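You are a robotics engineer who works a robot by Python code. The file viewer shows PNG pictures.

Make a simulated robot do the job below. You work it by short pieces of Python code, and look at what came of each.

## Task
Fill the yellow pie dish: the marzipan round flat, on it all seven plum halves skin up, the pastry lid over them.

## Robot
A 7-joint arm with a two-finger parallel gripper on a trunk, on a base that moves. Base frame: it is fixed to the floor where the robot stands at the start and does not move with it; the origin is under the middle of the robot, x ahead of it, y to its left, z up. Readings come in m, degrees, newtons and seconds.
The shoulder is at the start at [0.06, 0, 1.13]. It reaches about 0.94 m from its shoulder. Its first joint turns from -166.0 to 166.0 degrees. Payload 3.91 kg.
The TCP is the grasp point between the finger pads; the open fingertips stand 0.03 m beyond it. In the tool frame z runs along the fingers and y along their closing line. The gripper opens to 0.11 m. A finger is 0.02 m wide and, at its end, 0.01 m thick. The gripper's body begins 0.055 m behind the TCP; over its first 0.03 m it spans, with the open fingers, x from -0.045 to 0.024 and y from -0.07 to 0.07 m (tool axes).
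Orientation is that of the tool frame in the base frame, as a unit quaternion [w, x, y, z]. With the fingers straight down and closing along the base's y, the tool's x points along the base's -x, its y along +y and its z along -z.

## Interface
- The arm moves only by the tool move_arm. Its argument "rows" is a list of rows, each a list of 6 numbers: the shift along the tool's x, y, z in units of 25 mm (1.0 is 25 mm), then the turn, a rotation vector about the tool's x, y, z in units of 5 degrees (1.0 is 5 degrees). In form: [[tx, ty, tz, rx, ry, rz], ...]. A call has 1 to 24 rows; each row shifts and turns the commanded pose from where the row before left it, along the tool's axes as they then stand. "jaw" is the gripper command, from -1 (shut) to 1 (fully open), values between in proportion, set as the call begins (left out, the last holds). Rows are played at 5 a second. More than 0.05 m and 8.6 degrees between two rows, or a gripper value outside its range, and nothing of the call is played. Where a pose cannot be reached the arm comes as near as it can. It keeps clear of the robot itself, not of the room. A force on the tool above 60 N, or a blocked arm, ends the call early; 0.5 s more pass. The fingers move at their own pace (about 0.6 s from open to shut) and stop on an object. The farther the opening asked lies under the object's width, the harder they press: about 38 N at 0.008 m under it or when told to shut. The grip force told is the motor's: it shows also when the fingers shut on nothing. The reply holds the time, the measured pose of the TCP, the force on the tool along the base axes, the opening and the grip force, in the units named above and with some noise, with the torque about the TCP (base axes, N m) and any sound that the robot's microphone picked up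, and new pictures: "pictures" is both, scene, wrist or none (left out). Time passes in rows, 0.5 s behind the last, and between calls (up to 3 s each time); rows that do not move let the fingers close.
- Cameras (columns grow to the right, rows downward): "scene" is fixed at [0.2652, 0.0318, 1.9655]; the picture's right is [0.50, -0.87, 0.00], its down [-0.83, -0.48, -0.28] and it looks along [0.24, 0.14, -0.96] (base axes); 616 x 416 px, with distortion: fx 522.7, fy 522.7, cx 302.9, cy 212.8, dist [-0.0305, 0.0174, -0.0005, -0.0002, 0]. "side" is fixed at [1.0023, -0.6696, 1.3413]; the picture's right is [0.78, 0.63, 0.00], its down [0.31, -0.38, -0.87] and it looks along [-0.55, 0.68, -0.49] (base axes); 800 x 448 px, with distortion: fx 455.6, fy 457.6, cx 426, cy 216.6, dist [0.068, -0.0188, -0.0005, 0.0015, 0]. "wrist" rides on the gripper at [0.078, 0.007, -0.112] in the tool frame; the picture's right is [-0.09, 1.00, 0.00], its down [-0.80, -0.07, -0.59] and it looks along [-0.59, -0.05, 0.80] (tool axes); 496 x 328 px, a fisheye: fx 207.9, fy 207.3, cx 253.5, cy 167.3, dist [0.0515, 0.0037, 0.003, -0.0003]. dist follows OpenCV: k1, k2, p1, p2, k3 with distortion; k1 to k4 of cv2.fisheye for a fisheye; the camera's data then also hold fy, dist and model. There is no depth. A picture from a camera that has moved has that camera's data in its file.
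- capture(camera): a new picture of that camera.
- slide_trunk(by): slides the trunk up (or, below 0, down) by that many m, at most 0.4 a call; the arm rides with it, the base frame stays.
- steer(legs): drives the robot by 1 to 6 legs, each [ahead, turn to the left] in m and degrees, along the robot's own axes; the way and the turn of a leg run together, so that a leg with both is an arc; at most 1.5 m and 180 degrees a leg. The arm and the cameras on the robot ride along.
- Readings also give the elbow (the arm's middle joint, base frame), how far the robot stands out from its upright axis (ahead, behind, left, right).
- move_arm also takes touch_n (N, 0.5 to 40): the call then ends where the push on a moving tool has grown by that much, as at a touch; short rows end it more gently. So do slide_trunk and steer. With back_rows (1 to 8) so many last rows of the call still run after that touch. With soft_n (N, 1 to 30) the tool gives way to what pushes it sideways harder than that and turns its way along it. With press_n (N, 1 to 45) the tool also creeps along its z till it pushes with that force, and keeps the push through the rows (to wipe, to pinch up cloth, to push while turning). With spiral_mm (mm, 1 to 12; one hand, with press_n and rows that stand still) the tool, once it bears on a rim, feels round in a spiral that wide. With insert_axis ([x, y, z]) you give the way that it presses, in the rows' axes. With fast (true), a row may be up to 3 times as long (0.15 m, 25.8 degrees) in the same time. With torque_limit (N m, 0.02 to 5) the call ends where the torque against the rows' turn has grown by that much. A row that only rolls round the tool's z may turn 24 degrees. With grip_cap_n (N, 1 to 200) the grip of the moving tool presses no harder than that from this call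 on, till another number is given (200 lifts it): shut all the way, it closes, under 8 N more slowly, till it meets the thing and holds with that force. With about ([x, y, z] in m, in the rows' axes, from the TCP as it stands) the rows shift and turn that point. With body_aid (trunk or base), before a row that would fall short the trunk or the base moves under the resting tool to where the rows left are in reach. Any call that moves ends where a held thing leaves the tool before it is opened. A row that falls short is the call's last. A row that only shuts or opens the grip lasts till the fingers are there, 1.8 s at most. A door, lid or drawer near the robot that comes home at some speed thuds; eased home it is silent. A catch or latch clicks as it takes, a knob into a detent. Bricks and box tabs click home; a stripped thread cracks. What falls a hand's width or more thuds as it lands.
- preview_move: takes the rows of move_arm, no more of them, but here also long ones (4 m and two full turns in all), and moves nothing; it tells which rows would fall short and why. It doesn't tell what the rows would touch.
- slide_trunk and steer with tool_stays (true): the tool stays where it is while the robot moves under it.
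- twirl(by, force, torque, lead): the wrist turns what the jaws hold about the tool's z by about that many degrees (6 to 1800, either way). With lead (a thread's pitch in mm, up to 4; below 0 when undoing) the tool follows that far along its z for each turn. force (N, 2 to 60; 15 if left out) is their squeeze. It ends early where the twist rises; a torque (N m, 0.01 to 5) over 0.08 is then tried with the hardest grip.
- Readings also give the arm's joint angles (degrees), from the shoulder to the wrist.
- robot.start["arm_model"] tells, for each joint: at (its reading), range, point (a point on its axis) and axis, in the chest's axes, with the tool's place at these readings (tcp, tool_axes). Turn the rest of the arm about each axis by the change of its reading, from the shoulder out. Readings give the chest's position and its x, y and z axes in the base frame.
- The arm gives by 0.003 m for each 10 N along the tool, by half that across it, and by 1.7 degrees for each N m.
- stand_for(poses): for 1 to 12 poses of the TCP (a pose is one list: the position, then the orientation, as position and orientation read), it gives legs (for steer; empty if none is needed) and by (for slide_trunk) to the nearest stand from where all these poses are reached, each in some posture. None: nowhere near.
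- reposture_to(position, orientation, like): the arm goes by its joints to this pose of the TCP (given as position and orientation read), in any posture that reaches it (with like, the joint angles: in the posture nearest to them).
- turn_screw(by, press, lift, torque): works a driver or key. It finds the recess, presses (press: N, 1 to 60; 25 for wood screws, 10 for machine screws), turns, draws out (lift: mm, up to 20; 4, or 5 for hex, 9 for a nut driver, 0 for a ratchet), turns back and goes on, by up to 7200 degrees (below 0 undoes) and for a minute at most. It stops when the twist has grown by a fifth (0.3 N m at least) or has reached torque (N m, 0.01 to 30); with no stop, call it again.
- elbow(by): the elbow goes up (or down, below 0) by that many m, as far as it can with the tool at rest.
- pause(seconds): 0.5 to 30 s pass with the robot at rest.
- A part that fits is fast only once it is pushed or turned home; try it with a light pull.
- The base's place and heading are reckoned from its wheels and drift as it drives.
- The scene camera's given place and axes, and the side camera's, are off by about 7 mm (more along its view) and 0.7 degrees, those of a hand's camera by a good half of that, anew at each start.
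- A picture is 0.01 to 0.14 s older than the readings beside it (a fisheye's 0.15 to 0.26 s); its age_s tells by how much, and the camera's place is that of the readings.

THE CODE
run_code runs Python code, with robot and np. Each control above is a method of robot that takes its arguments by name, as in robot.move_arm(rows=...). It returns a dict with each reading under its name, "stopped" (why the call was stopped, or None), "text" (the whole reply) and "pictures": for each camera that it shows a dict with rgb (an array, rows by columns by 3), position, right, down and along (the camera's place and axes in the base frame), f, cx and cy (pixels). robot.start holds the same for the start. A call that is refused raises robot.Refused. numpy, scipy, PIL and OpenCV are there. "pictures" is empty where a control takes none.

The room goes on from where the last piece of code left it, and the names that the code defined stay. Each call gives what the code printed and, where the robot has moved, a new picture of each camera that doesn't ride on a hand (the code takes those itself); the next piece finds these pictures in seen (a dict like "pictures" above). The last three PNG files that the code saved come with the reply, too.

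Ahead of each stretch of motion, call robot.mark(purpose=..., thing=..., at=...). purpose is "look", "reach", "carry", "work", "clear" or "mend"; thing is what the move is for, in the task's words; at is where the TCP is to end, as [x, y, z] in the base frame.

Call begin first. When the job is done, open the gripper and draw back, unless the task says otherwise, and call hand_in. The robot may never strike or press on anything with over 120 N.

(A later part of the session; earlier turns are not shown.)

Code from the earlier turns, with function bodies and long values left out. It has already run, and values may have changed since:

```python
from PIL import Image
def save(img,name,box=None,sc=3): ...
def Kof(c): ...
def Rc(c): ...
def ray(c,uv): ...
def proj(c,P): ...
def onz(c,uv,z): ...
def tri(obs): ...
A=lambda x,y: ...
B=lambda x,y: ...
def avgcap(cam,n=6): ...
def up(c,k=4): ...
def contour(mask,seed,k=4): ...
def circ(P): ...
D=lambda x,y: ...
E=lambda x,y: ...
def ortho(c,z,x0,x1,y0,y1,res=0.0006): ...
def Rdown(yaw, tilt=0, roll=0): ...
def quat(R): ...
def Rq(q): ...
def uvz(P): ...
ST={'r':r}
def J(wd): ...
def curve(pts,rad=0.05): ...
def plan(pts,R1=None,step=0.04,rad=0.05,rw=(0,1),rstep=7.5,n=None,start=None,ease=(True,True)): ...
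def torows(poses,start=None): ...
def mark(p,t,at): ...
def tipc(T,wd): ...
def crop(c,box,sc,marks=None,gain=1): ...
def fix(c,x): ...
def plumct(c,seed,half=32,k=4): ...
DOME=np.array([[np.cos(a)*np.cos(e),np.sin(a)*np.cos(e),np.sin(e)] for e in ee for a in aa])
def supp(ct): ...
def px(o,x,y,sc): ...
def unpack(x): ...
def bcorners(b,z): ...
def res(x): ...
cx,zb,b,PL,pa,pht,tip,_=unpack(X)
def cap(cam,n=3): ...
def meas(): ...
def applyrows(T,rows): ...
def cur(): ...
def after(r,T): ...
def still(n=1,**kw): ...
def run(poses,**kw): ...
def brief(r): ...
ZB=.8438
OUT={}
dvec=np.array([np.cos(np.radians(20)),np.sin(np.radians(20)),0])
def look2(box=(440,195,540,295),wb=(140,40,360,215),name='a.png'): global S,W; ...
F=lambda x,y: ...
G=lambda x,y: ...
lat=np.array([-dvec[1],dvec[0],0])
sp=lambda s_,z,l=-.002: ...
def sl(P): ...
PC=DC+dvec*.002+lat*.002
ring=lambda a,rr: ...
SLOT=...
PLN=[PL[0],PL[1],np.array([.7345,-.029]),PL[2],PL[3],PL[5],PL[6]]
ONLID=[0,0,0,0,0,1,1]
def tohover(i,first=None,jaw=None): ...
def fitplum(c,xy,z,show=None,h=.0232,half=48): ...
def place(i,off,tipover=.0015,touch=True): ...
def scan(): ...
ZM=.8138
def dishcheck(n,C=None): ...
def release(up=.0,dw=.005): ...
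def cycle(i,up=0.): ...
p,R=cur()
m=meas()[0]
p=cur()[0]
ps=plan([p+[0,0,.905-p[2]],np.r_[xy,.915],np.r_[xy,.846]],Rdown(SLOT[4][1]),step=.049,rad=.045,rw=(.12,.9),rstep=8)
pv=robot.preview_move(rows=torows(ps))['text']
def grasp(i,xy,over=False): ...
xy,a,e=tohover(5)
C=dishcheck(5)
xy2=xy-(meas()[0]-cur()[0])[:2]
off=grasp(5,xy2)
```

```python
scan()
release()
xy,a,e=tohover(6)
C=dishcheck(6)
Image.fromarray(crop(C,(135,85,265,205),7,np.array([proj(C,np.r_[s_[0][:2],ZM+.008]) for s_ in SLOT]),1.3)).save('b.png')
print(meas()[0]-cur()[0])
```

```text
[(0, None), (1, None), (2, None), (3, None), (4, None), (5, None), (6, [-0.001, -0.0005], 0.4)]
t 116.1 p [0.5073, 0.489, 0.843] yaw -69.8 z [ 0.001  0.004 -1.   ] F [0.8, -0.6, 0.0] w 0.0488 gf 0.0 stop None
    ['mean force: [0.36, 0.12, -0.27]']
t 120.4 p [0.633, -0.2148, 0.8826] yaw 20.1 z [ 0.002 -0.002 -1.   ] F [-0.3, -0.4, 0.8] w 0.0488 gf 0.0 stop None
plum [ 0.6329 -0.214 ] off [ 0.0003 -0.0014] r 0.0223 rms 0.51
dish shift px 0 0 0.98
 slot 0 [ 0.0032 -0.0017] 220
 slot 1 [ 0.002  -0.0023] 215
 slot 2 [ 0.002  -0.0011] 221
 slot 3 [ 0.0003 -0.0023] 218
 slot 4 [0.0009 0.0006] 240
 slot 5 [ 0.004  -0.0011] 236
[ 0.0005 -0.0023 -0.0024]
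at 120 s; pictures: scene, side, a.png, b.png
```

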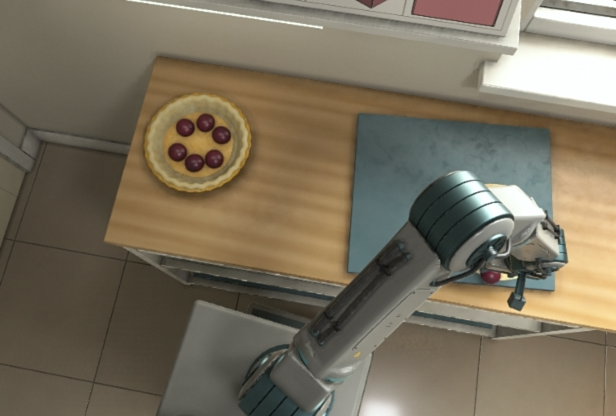

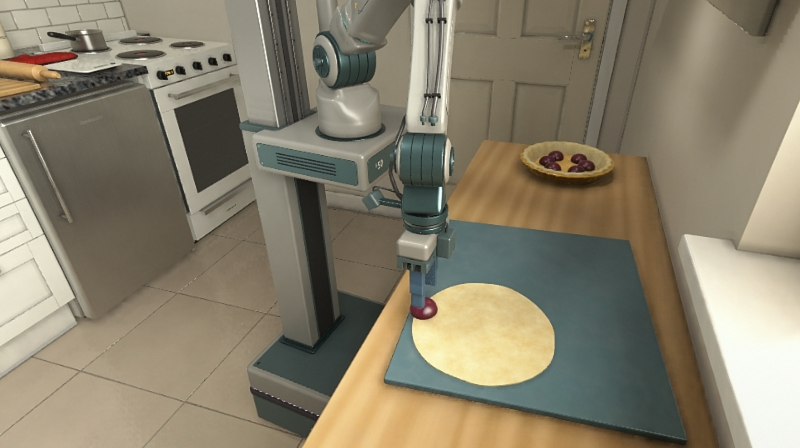

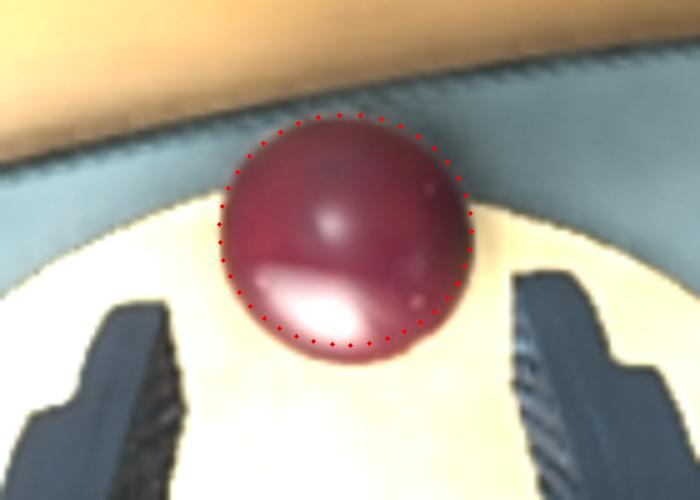

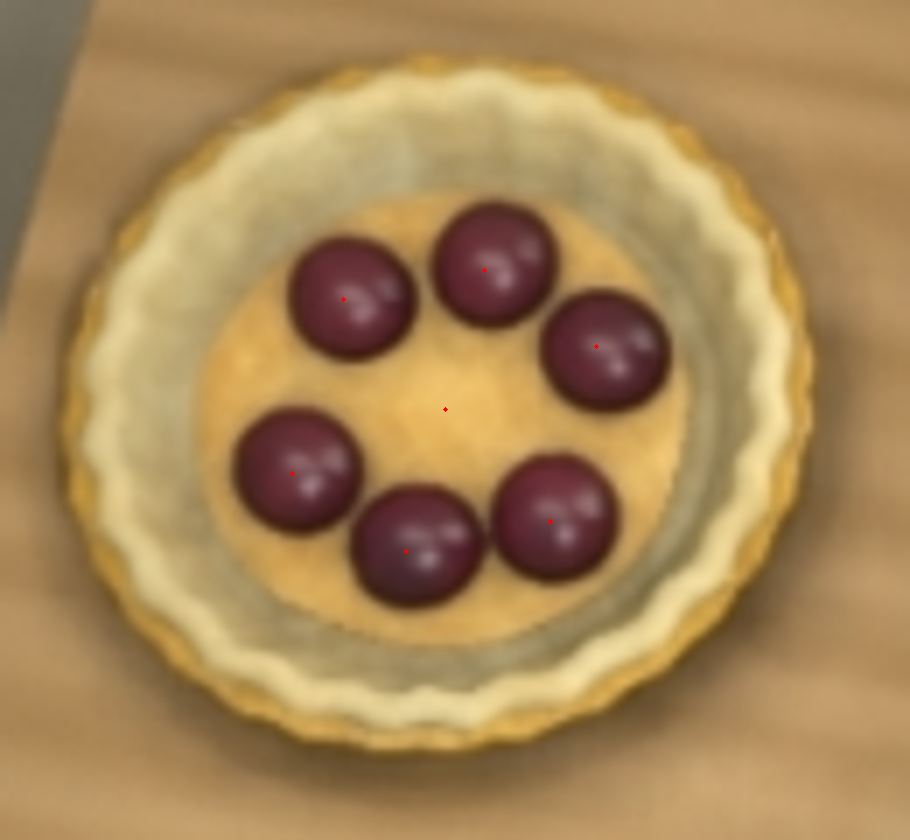

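```python
p,R=cur();ST['cmd']=(p+[0,-.001,-.001],R)
xy2=xy-(meas()[0]-cur()[0])[:2];print(xy2)
off=grasp(6,xy2)
if .038<ST['r']['grip_width']<.049 and abs(off[0])<.009:
    R=Rdown(20);g=PC+[.0007,-.0005,0]-R@np.array([off[0],0,0]);g[2]=.8445;G6=g
    mark('carry','plum half',g);p=cur()[0]
    r=run(plan([np.r_[p[:2],.915],np.r_[g[:2],.915],np.r_[g[:2],.876]],R,step=.047,rad=.04))
    W=cap('wrist');T=meas()
    sh=[];pos=[]
    for k in range(6):
        try:
            a=fitplum(W,SLOT[k][0][:2],ZM,half=40);print(k,a[0]-SLOT[k][0][:2],round(a[1],4),round(a[2],2))
        except Exception as ex: print(k,ex)
    foot=tipc((np.r_[T[0][:2],ZM+.03],T[1]),.045)
    Image.fromarray(crop(W,(130,10,380,210),5,np.vstack([proj(W,foot),proj(W,DOME[:40]*.0225+np.r_[(T[0]+R@[off[0],0,0])[:2],ZM])]),1.3)).save('b.png')
```

```text
[ 0.6324 -0.2127]
t 121.3 p [0.6336, -0.212, 0.8483] yaw 20.1 z [ 0.002 -0.002 -1.   ] F [0.6, 0.0, 0.0] w 0.0576 gf 0.1 stop None
t 122.4 p [0.6337, -0.2121, 0.848] yaw 20.1 z [ 0.002 -0.002 -1.   ] F [0.6, -0.5, 0.0] w 0.0443 gf 5.5 stop None
    ['mean force: [0.01, -0.11, 0.03]']
in hand [ 0.0015 -0.0017] r 0.023 rms 0.84 tip over base 0.0022
t 126.8 p [0.5558, 0.5118, 0.8764] yaw 20.1 z [-0.003  0.004 -1.   ] F [-0.1, 0.0, 0.1] w 0.0431 gf 9.1 stop None
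0 [-0.012  -0.0073] 0.0358 3.64
1 [-0.0088  0.0067] 0.0119 3.52
2 [0.0005 0.0013] 0.0221 0.61
3 [-0.0058 -0.014 ] 0.0106 2.95
4 [-0.0049  0.0042] 0.0267 5.77
5 [ 0.0078 -0.0031] 0.0269 6.0
at 127 s; pictures: scene, side, a.png, b.png
```

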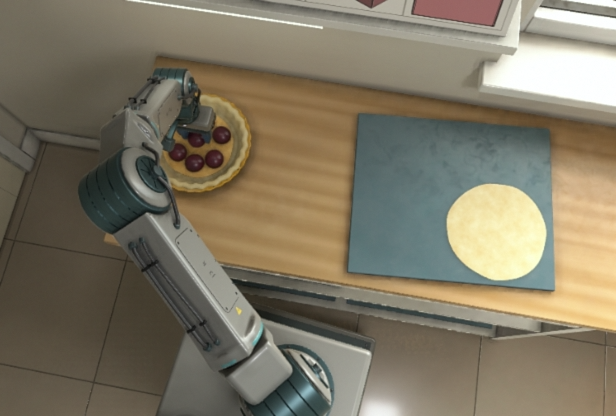

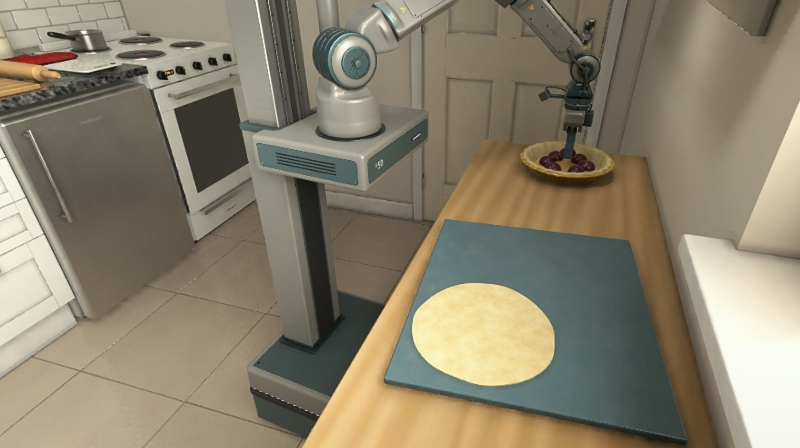

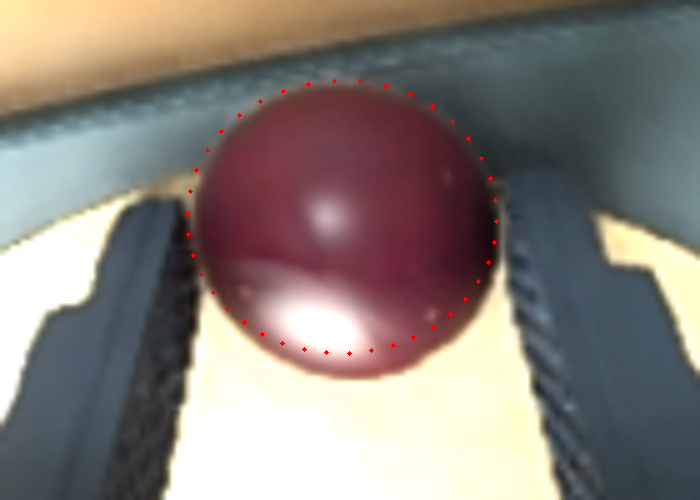

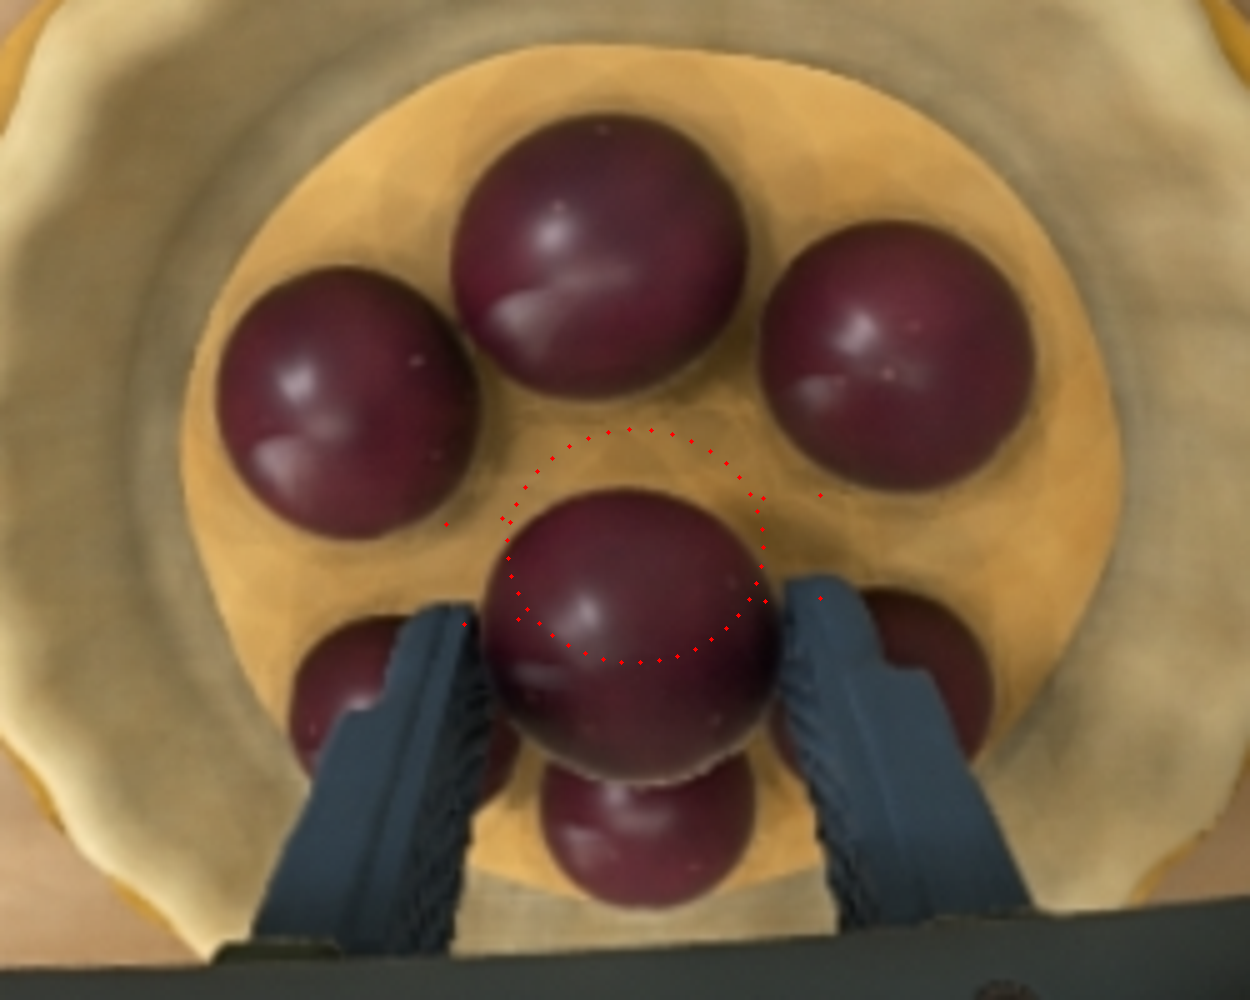

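```python
g=G6+R@np.array([.0015,0,0])
r=run(plan([np.r_[g[:2],.868],np.r_[g[:2],.840]],R,n=8,ease=(False,False),rad=.004),touch_n=2.5)
look2((500,80,640,200),(100,0,400,215),'b.png')
```

```text
t 129.1 p [0.5548, 0.5111, 0.843] yaw 20.1 z [-0.003  0.004 -1.   ] F [-0.8, 1.4, 1.6] w 0.0433 gf 9.6 stop stopped in row 8: the force on the tool changed by as much as was asked; the commanded pose now lies on the row's line, as far along as the tool got
at 129 s; pictures: scene, side, b.png
```

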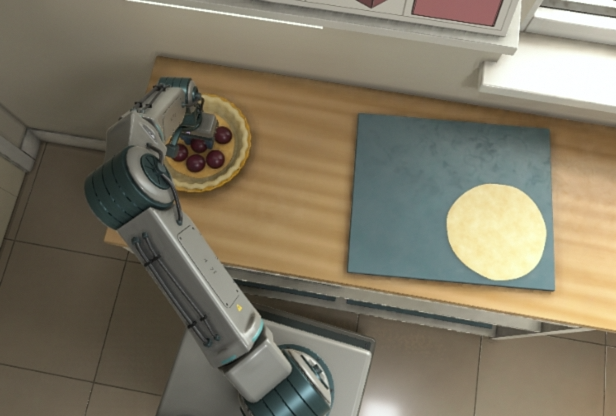

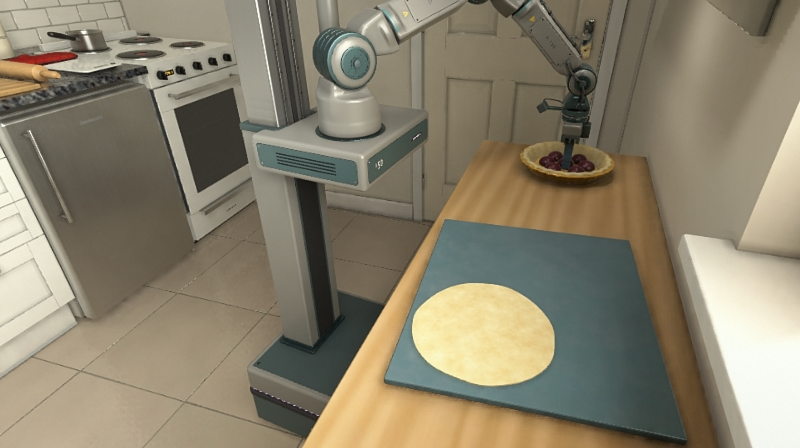

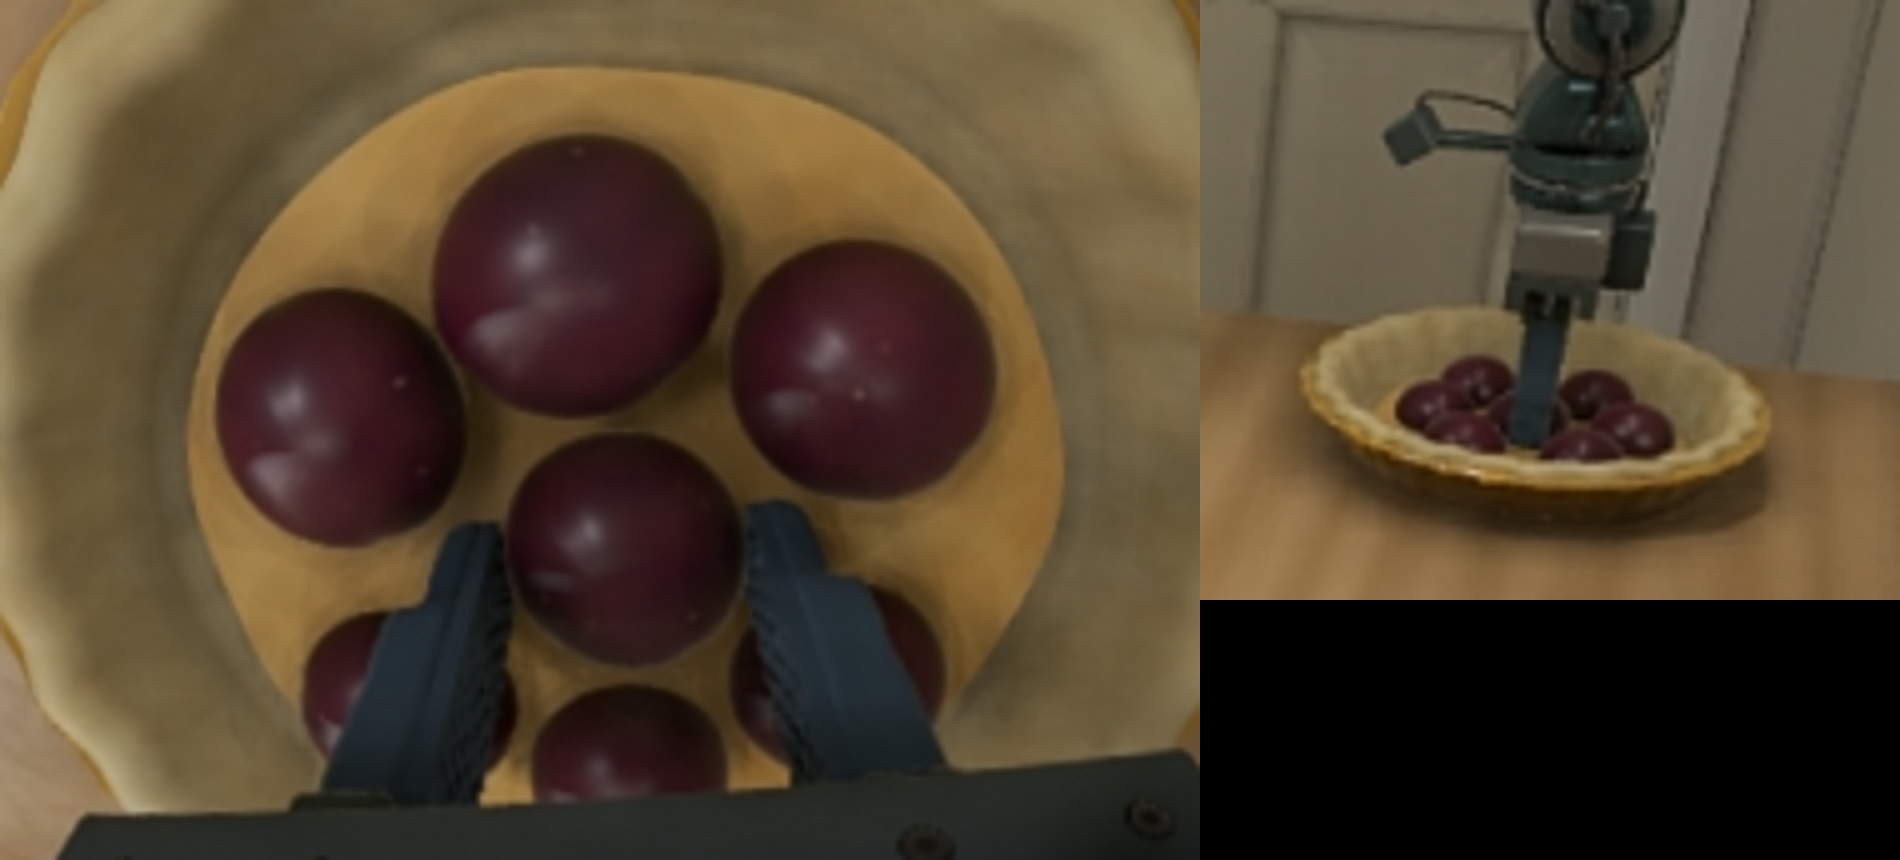

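```python
C=cap('scene',6);S=cap('side',6)
for nm,c,sd in (('scene',C,(505,245)),('side',S,(480,350))):
    U=up(c);m=(U[...,1]>150)&(U[...,0]>U[...,2]+30);ct=contour(m,sd);P=onz(c,ct,zb+.002);cc,rr=circ(P);OUT[nm,'lid']=P
    print(nm,cc,rr,((P[:,:2]-cc)@dvec[:2]).max(),((P[:,:2]-cc)@dvec[:2]).min(),((P[:,:2]-cc)@lat[:2]).max(),((P[:,:2]-cc)@lat[:2]).min())
    OUT[nm,'c']=cc
LC=np.r_[(OUT['scene','c']+OUT['side','c'])/2,0];Pl=OUT['scene','lid'];edgeL=((Pl-LC)@dvec).max()
release(dw=.0045)
Rp=Rdown(-70,0,1.6)
q=LC+dvec*(edgeL+.003-.036+.0008);q[2]=ZB+.001
mark('reach','pastry lid',q)
p=cur()[0]
r=run(plan([p+[0,0,.905-p[2]],np.r_[q[:2],.915],np.r_[q[:2],.868]],Rp,step=.047,rad=.045,rw=(.12,.9),rstep=8))
W=cap('wrist');C=dishcheck(7)
foot=tipc((np.r_[meas()[0][:2],zb+.031],Rdown(-70)),.072)
Image.fromarray(crop(W,(40,0,400,220),4,np.vstack([proj(W,foot),proj(W,Pl[::20])]))).save('a.png')
Image.fromarray(crop(C,(135,85,265,205),7,None,1.3)).save('b.png')
```

```text
scene [ 0.7293 -0.1808] 0.11102130251884383 0.11095071440262338 -0.11256313189993797 0.11313778380097092 -0.11003653104501475
side [ 0.7303 -0.1828] 0.11202206346969264 0.11150137908128949 -0.1130000038951639 0.11436306120959637 -0.11108124924731255
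t 129.8 p [0.555, 0.5106, 0.8432] yaw 20.0 z [-0.003  0.004 -1.   ] F [-0.9, 0.5, -0.3] w 0.0477 gf 0.2 stop None
    ['mean force: [-0.17, 0.59, 0.34]']
t 134.1 p [0.8038, -0.1547, 0.8691] yaw -70.2 z [-0.026 -0.009 -1.   ] F [0.3, 0.8, 0.6] w 0.0477 gf 0.1 stop None
dish shift px 0 0 0.98
 slot 0 [ 0.0042 -0.004 ] 221
 slot 1 [ 0.0028 -0.0053] 215
 slot 2 [ 0.0031 -0.0047] 223
 slot 3 [ 0.0013 -0.0039] 229
 slot 4 [ 0.0017 -0.0015] 247
 slot 5 [ 0.0046 -0.0019] 245
 slot 6 [ 0.0009 -0.0017] 229
at 134 s; pictures: scene, side, a.png, b.png
```

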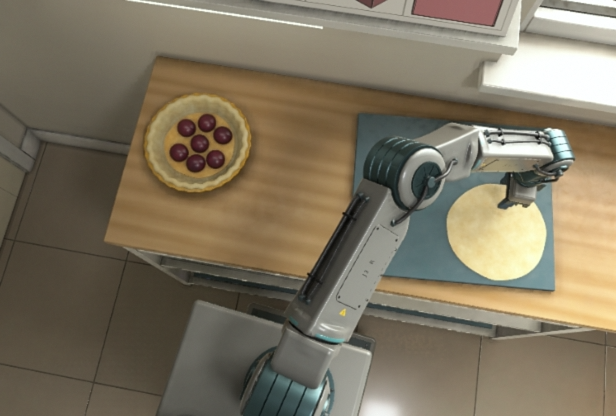

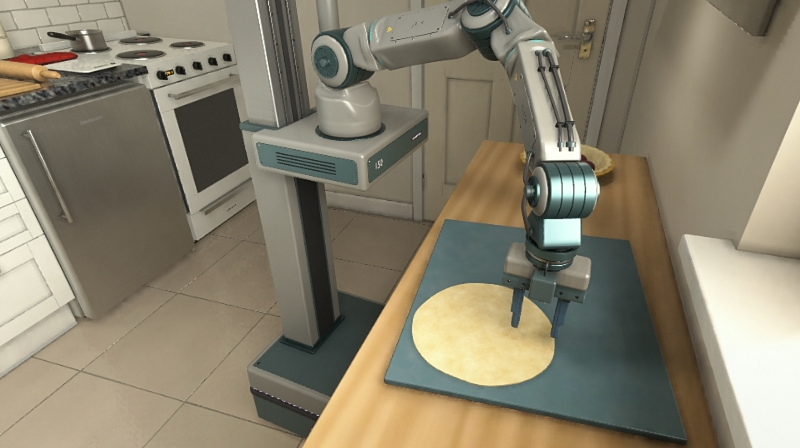

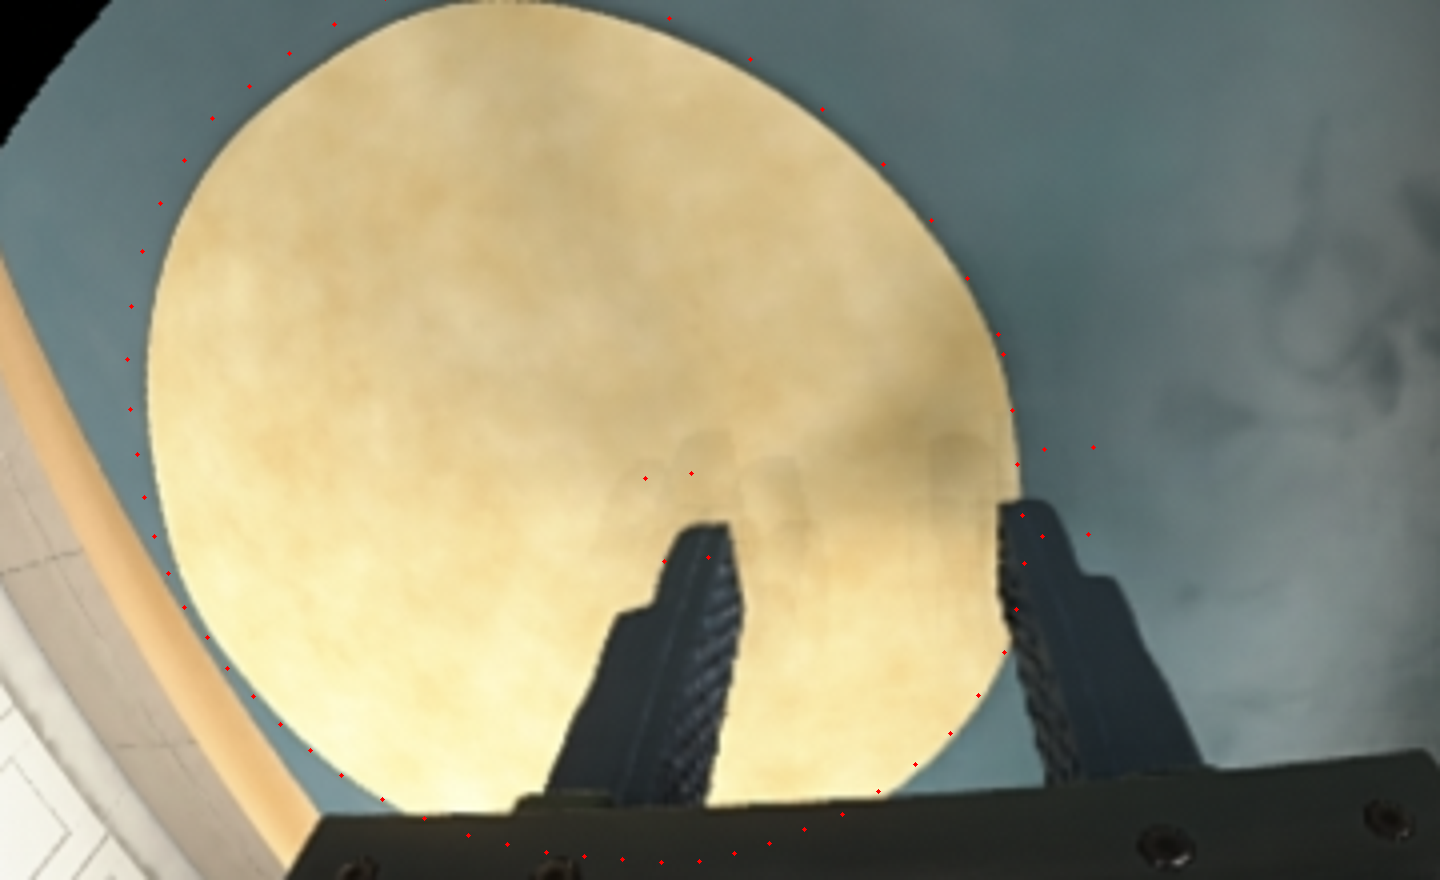

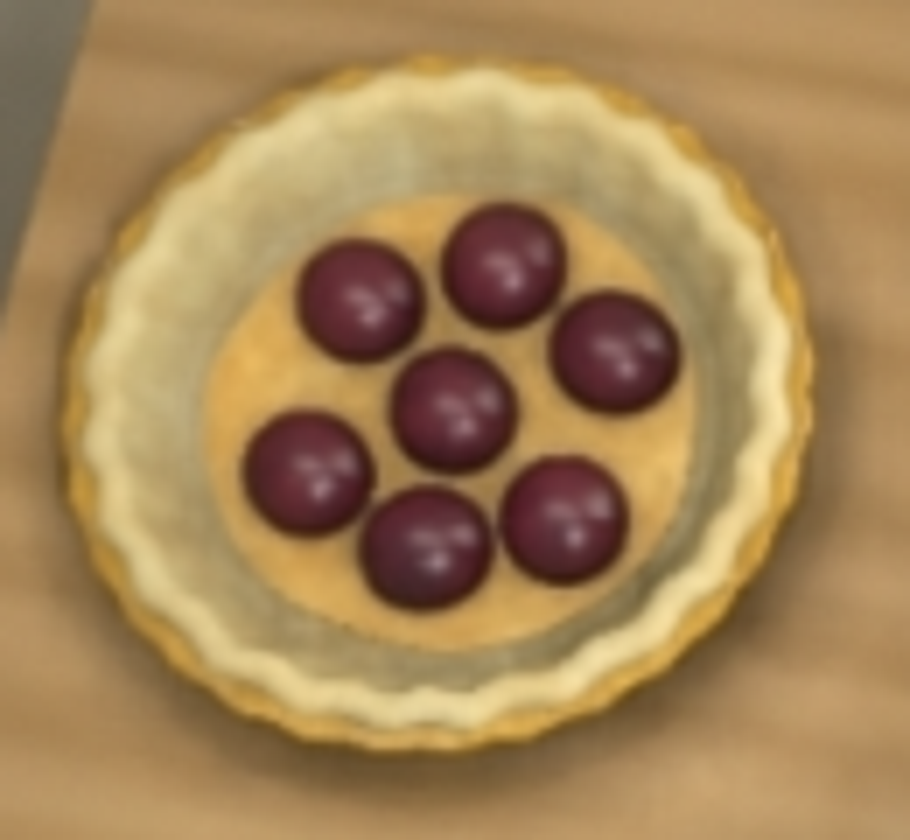

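```python
q2=q-dvec*.0015
r=run(plan([q2+[0,0,.004]],Rp,n=3),jaw=J(.072),grip_cap_n=200)
r=still(4,press_n=10)
print(Rq(r['orientation']).T@np.array(r['wrist_torque']))
look2((480,270,600,390))
```

```text
t 135.1 p [0.8032, -0.1557, 0.8482] yaw -70.2 z [-0.026 -0.009 -1.   ] F [1.0, 0.0, -0.1] w 0.0724 gf 0.1 stop None
t 136.1 p [0.803, -0.1558, 0.8462] yaw -70.2 z [-0.025 -0.007 -1.   ] F [-2.9, 1.3, 10.9] w 0.0724 gf 0.2 stop None
    ['mean force: [-0.95, 0.29, 6.18]']
[-0.0444  0.0055  0.0098]
at 136 s; pictures: scene, side, a.png
```

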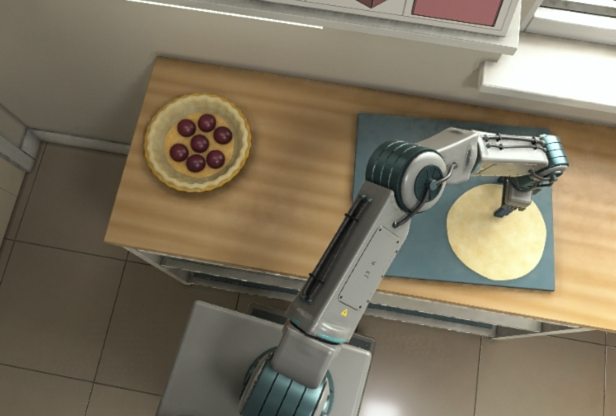

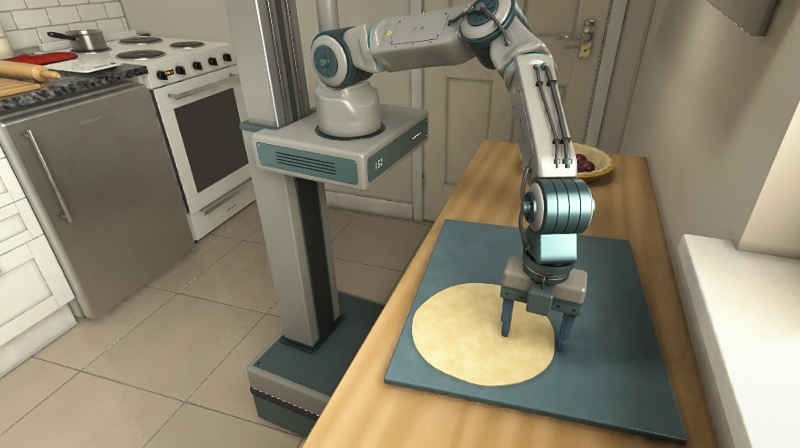

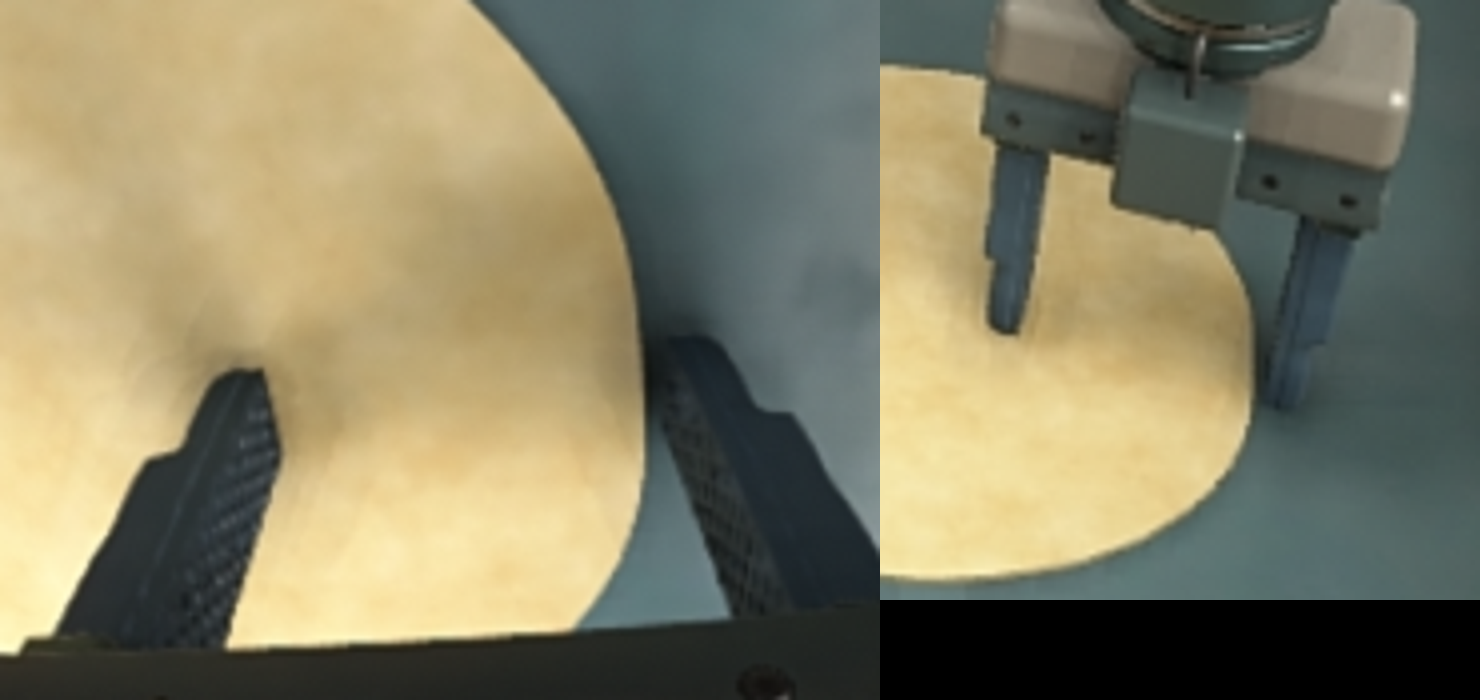

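```python
r=still(1,press_n=10,jaw=J(.040))
print(Rq(r['orientation']).T@np.array(r['wrist_torque']))
look2((480,270,600,390))
```

```text
t 136.9 p [0.7996, -0.1584, 0.8447] yaw -70.1 z [-0.035 -0.015 -0.999] F [-5.3, -0.6, 8.2] w 0.0389 gf 2.2 stop None
[ 0.2904  0.0184 -0.0513]
at 137 s; pictures: scene, side, a.png
```

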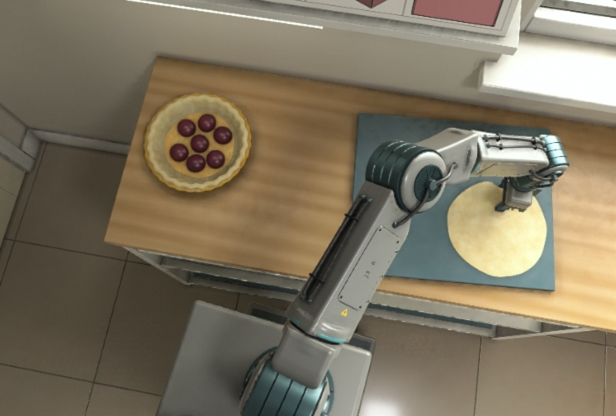

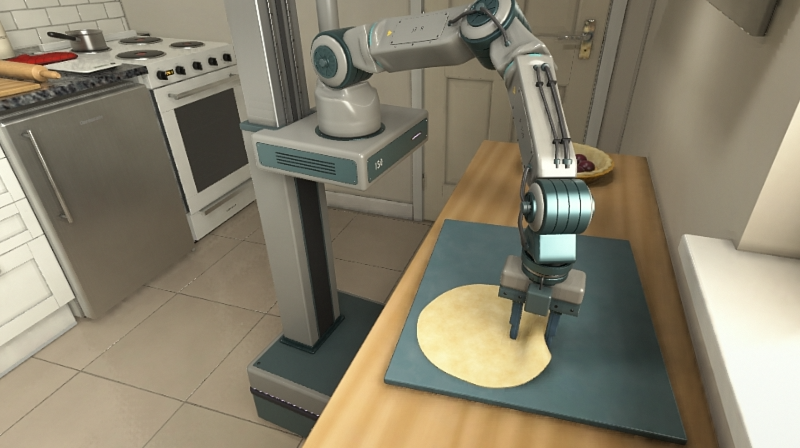

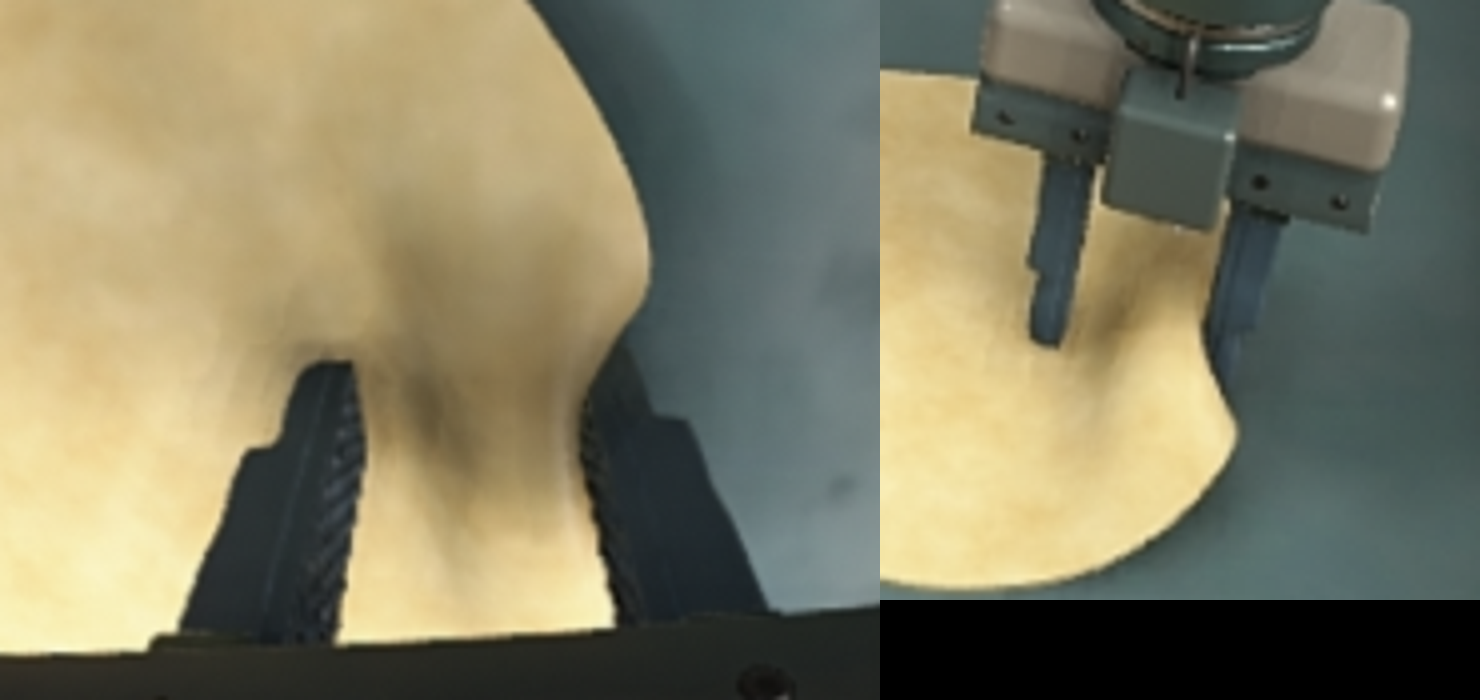

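```python
r=still(1,press_n=6,jaw=-1)
ST['cmd']=(meas()[0]+dvec*.0005-[0,0,.0015],Rp)
p=cur()[0];pinL=p.copy()
mark('carry','pastry lid',sp(.043,.875,0))
r=run([(p,Rp),(p+[0,0,.001],Rp)]+plan([p+[0,0,.045]-dvec*.012],Rdown(-70),step=.013,start=(p+[0,0,.001],Rp)),jaw=-1)
look2((410,250,600,390),(80,0,360,215))
```

```text
t 142.2 p [0.801, -0.1557, 0.8466] yaw -70.2 z [-0.027 -0.008 -1.   ] F [-4.3, -2.0, 6.4] w 0.0045 gf 12.1 stop None
t 144.0 p [0.7901, -0.1592, 0.8883] yaw -70.0 z [ 0.006 -0.002 -1.   ] F [0.4, 0.8, 0.0] w 0.0044 gf 12.2 stop None
at 144 s; pictures: scene, side
```

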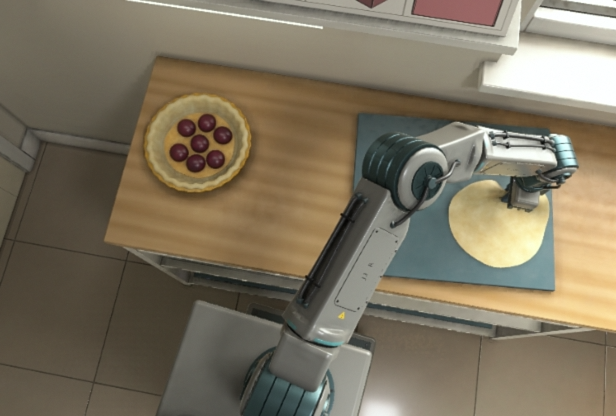

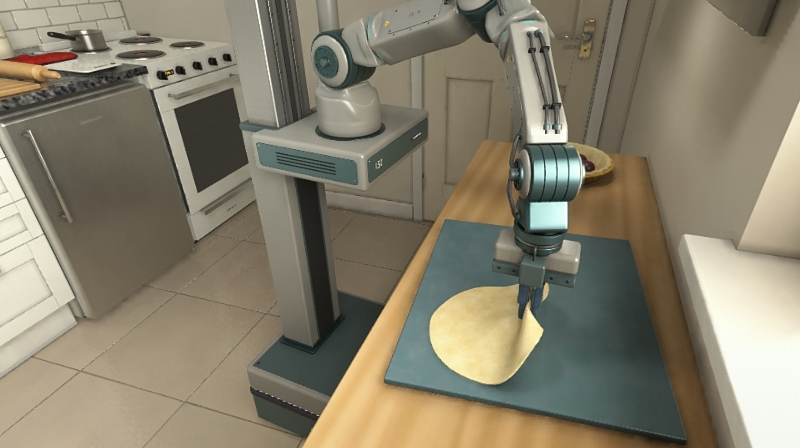

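```python
W=cap('wrist');S=cap('side');WL0=W
Image.fromarray(crop(W,(80,0,360,215),4)).save('a.png')
Image.fromarray(crop(S,(410,250,600,390),6)).save('b.png')
p=cur()[0]
top=p-dvec*.075+lat*.03;top[2]=1.045
ps=plan([top,sp(-.14,1.045,0),sp(-.14,1.03,0)],Rdown(-70),step=.04,rad=.06);print(len(ps),robot.preview_move(rows=torows(ps))['text'])
```

```text
23 every row is in reach
at 144 s; pictures: scene, side, a.png, b.png
```

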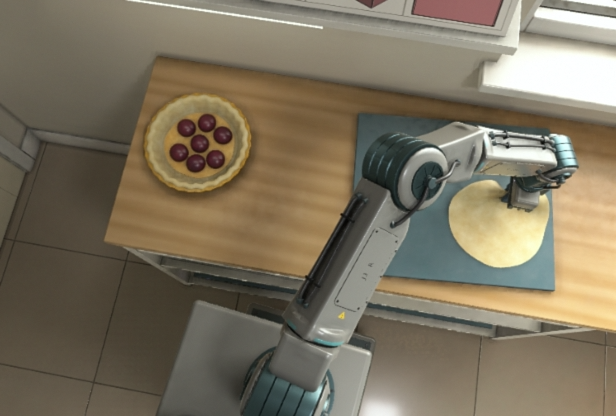

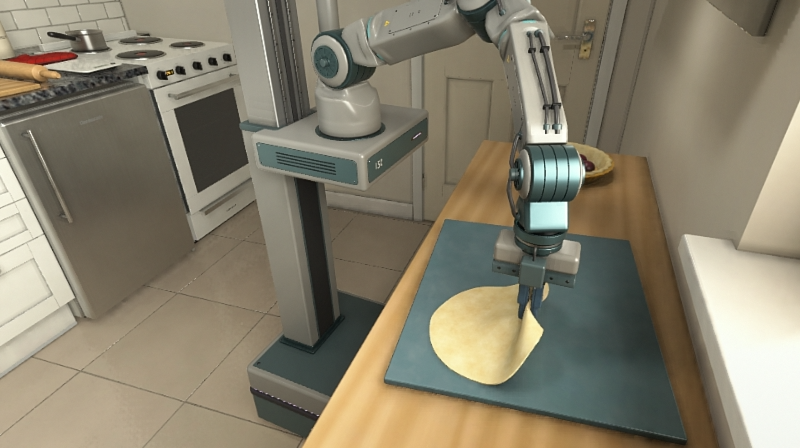

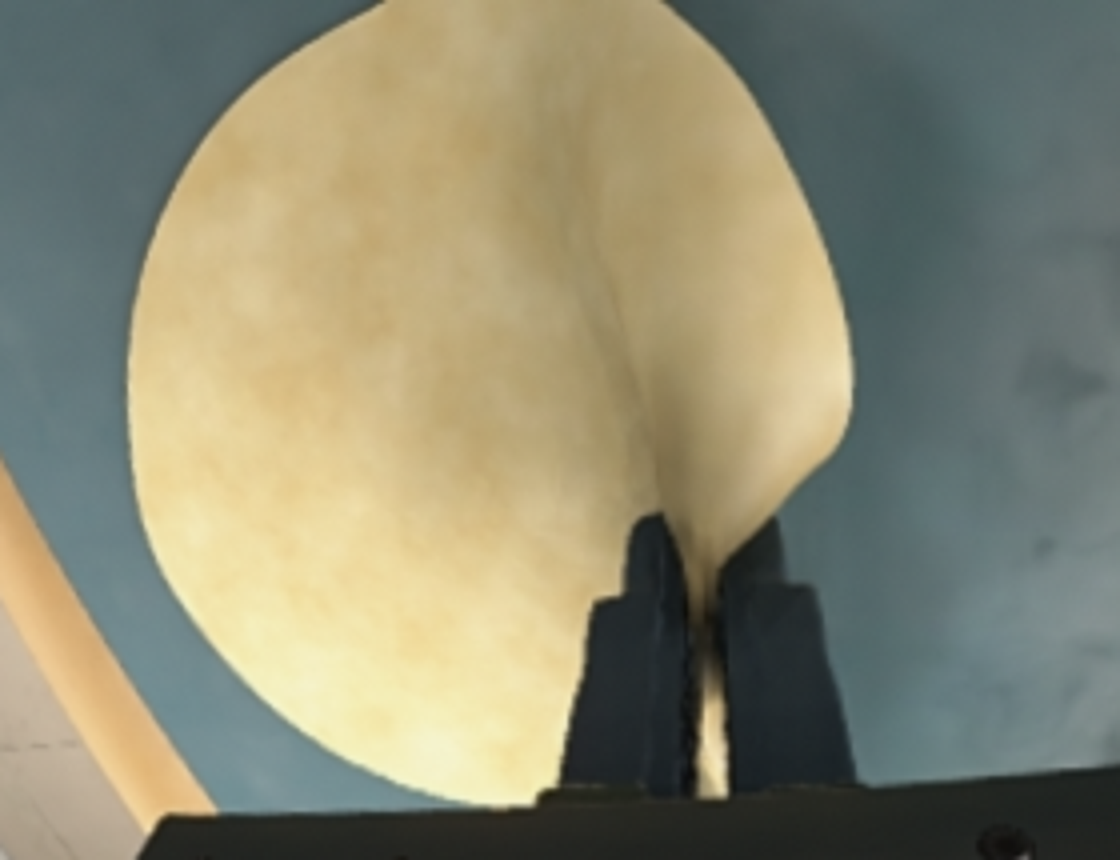

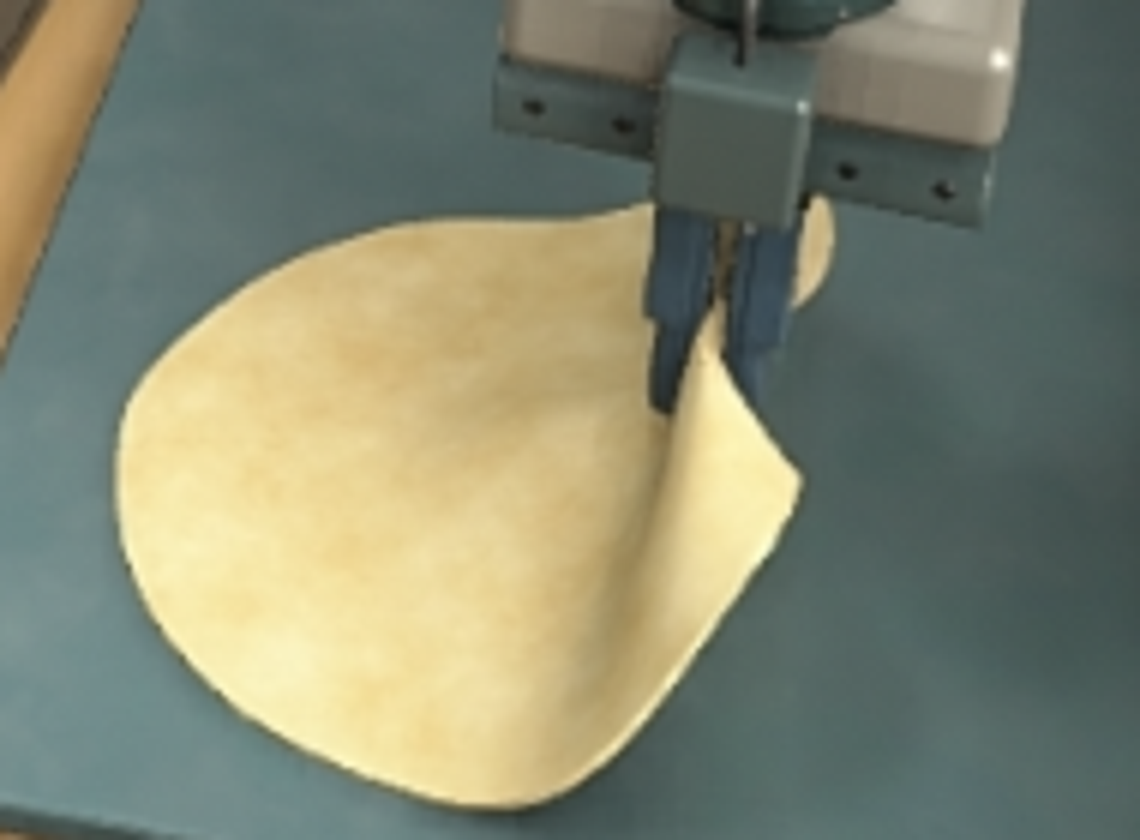

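```python
top=p-dvec*.075+lat*.012;top[2]=1.047
ps=plan([top,sp(-.142,1.04,0)],Rdown(-70),step=.039,rad=.045);print(len(ps))
r=run(ps)
print(r['elbow'])
W=cap('wrist',4);S=cap('side',6);C=cap('scene',4)
Image.fromarray(crop(W,(100,0,420,215),4)).save('a.png')
Image.fromarray(np.hstack([crop(S,(470,30,630,200),5,None,1.3),crop(C,(90,70,270,240),5,None,1.2)])).save('b.png')
```

```text
24
t 149.3 p [0.4202, 0.4594, 1.0376] yaw -70.0 z [ 0.003  0.    -1.   ] F [-0.3, -0.2, -1.4] w 0.0044 gf 12.6 stop None
[0.1463, 0.3001, 1.3972]
at 154 s; pictures: scene, side, a.png, b.png
```

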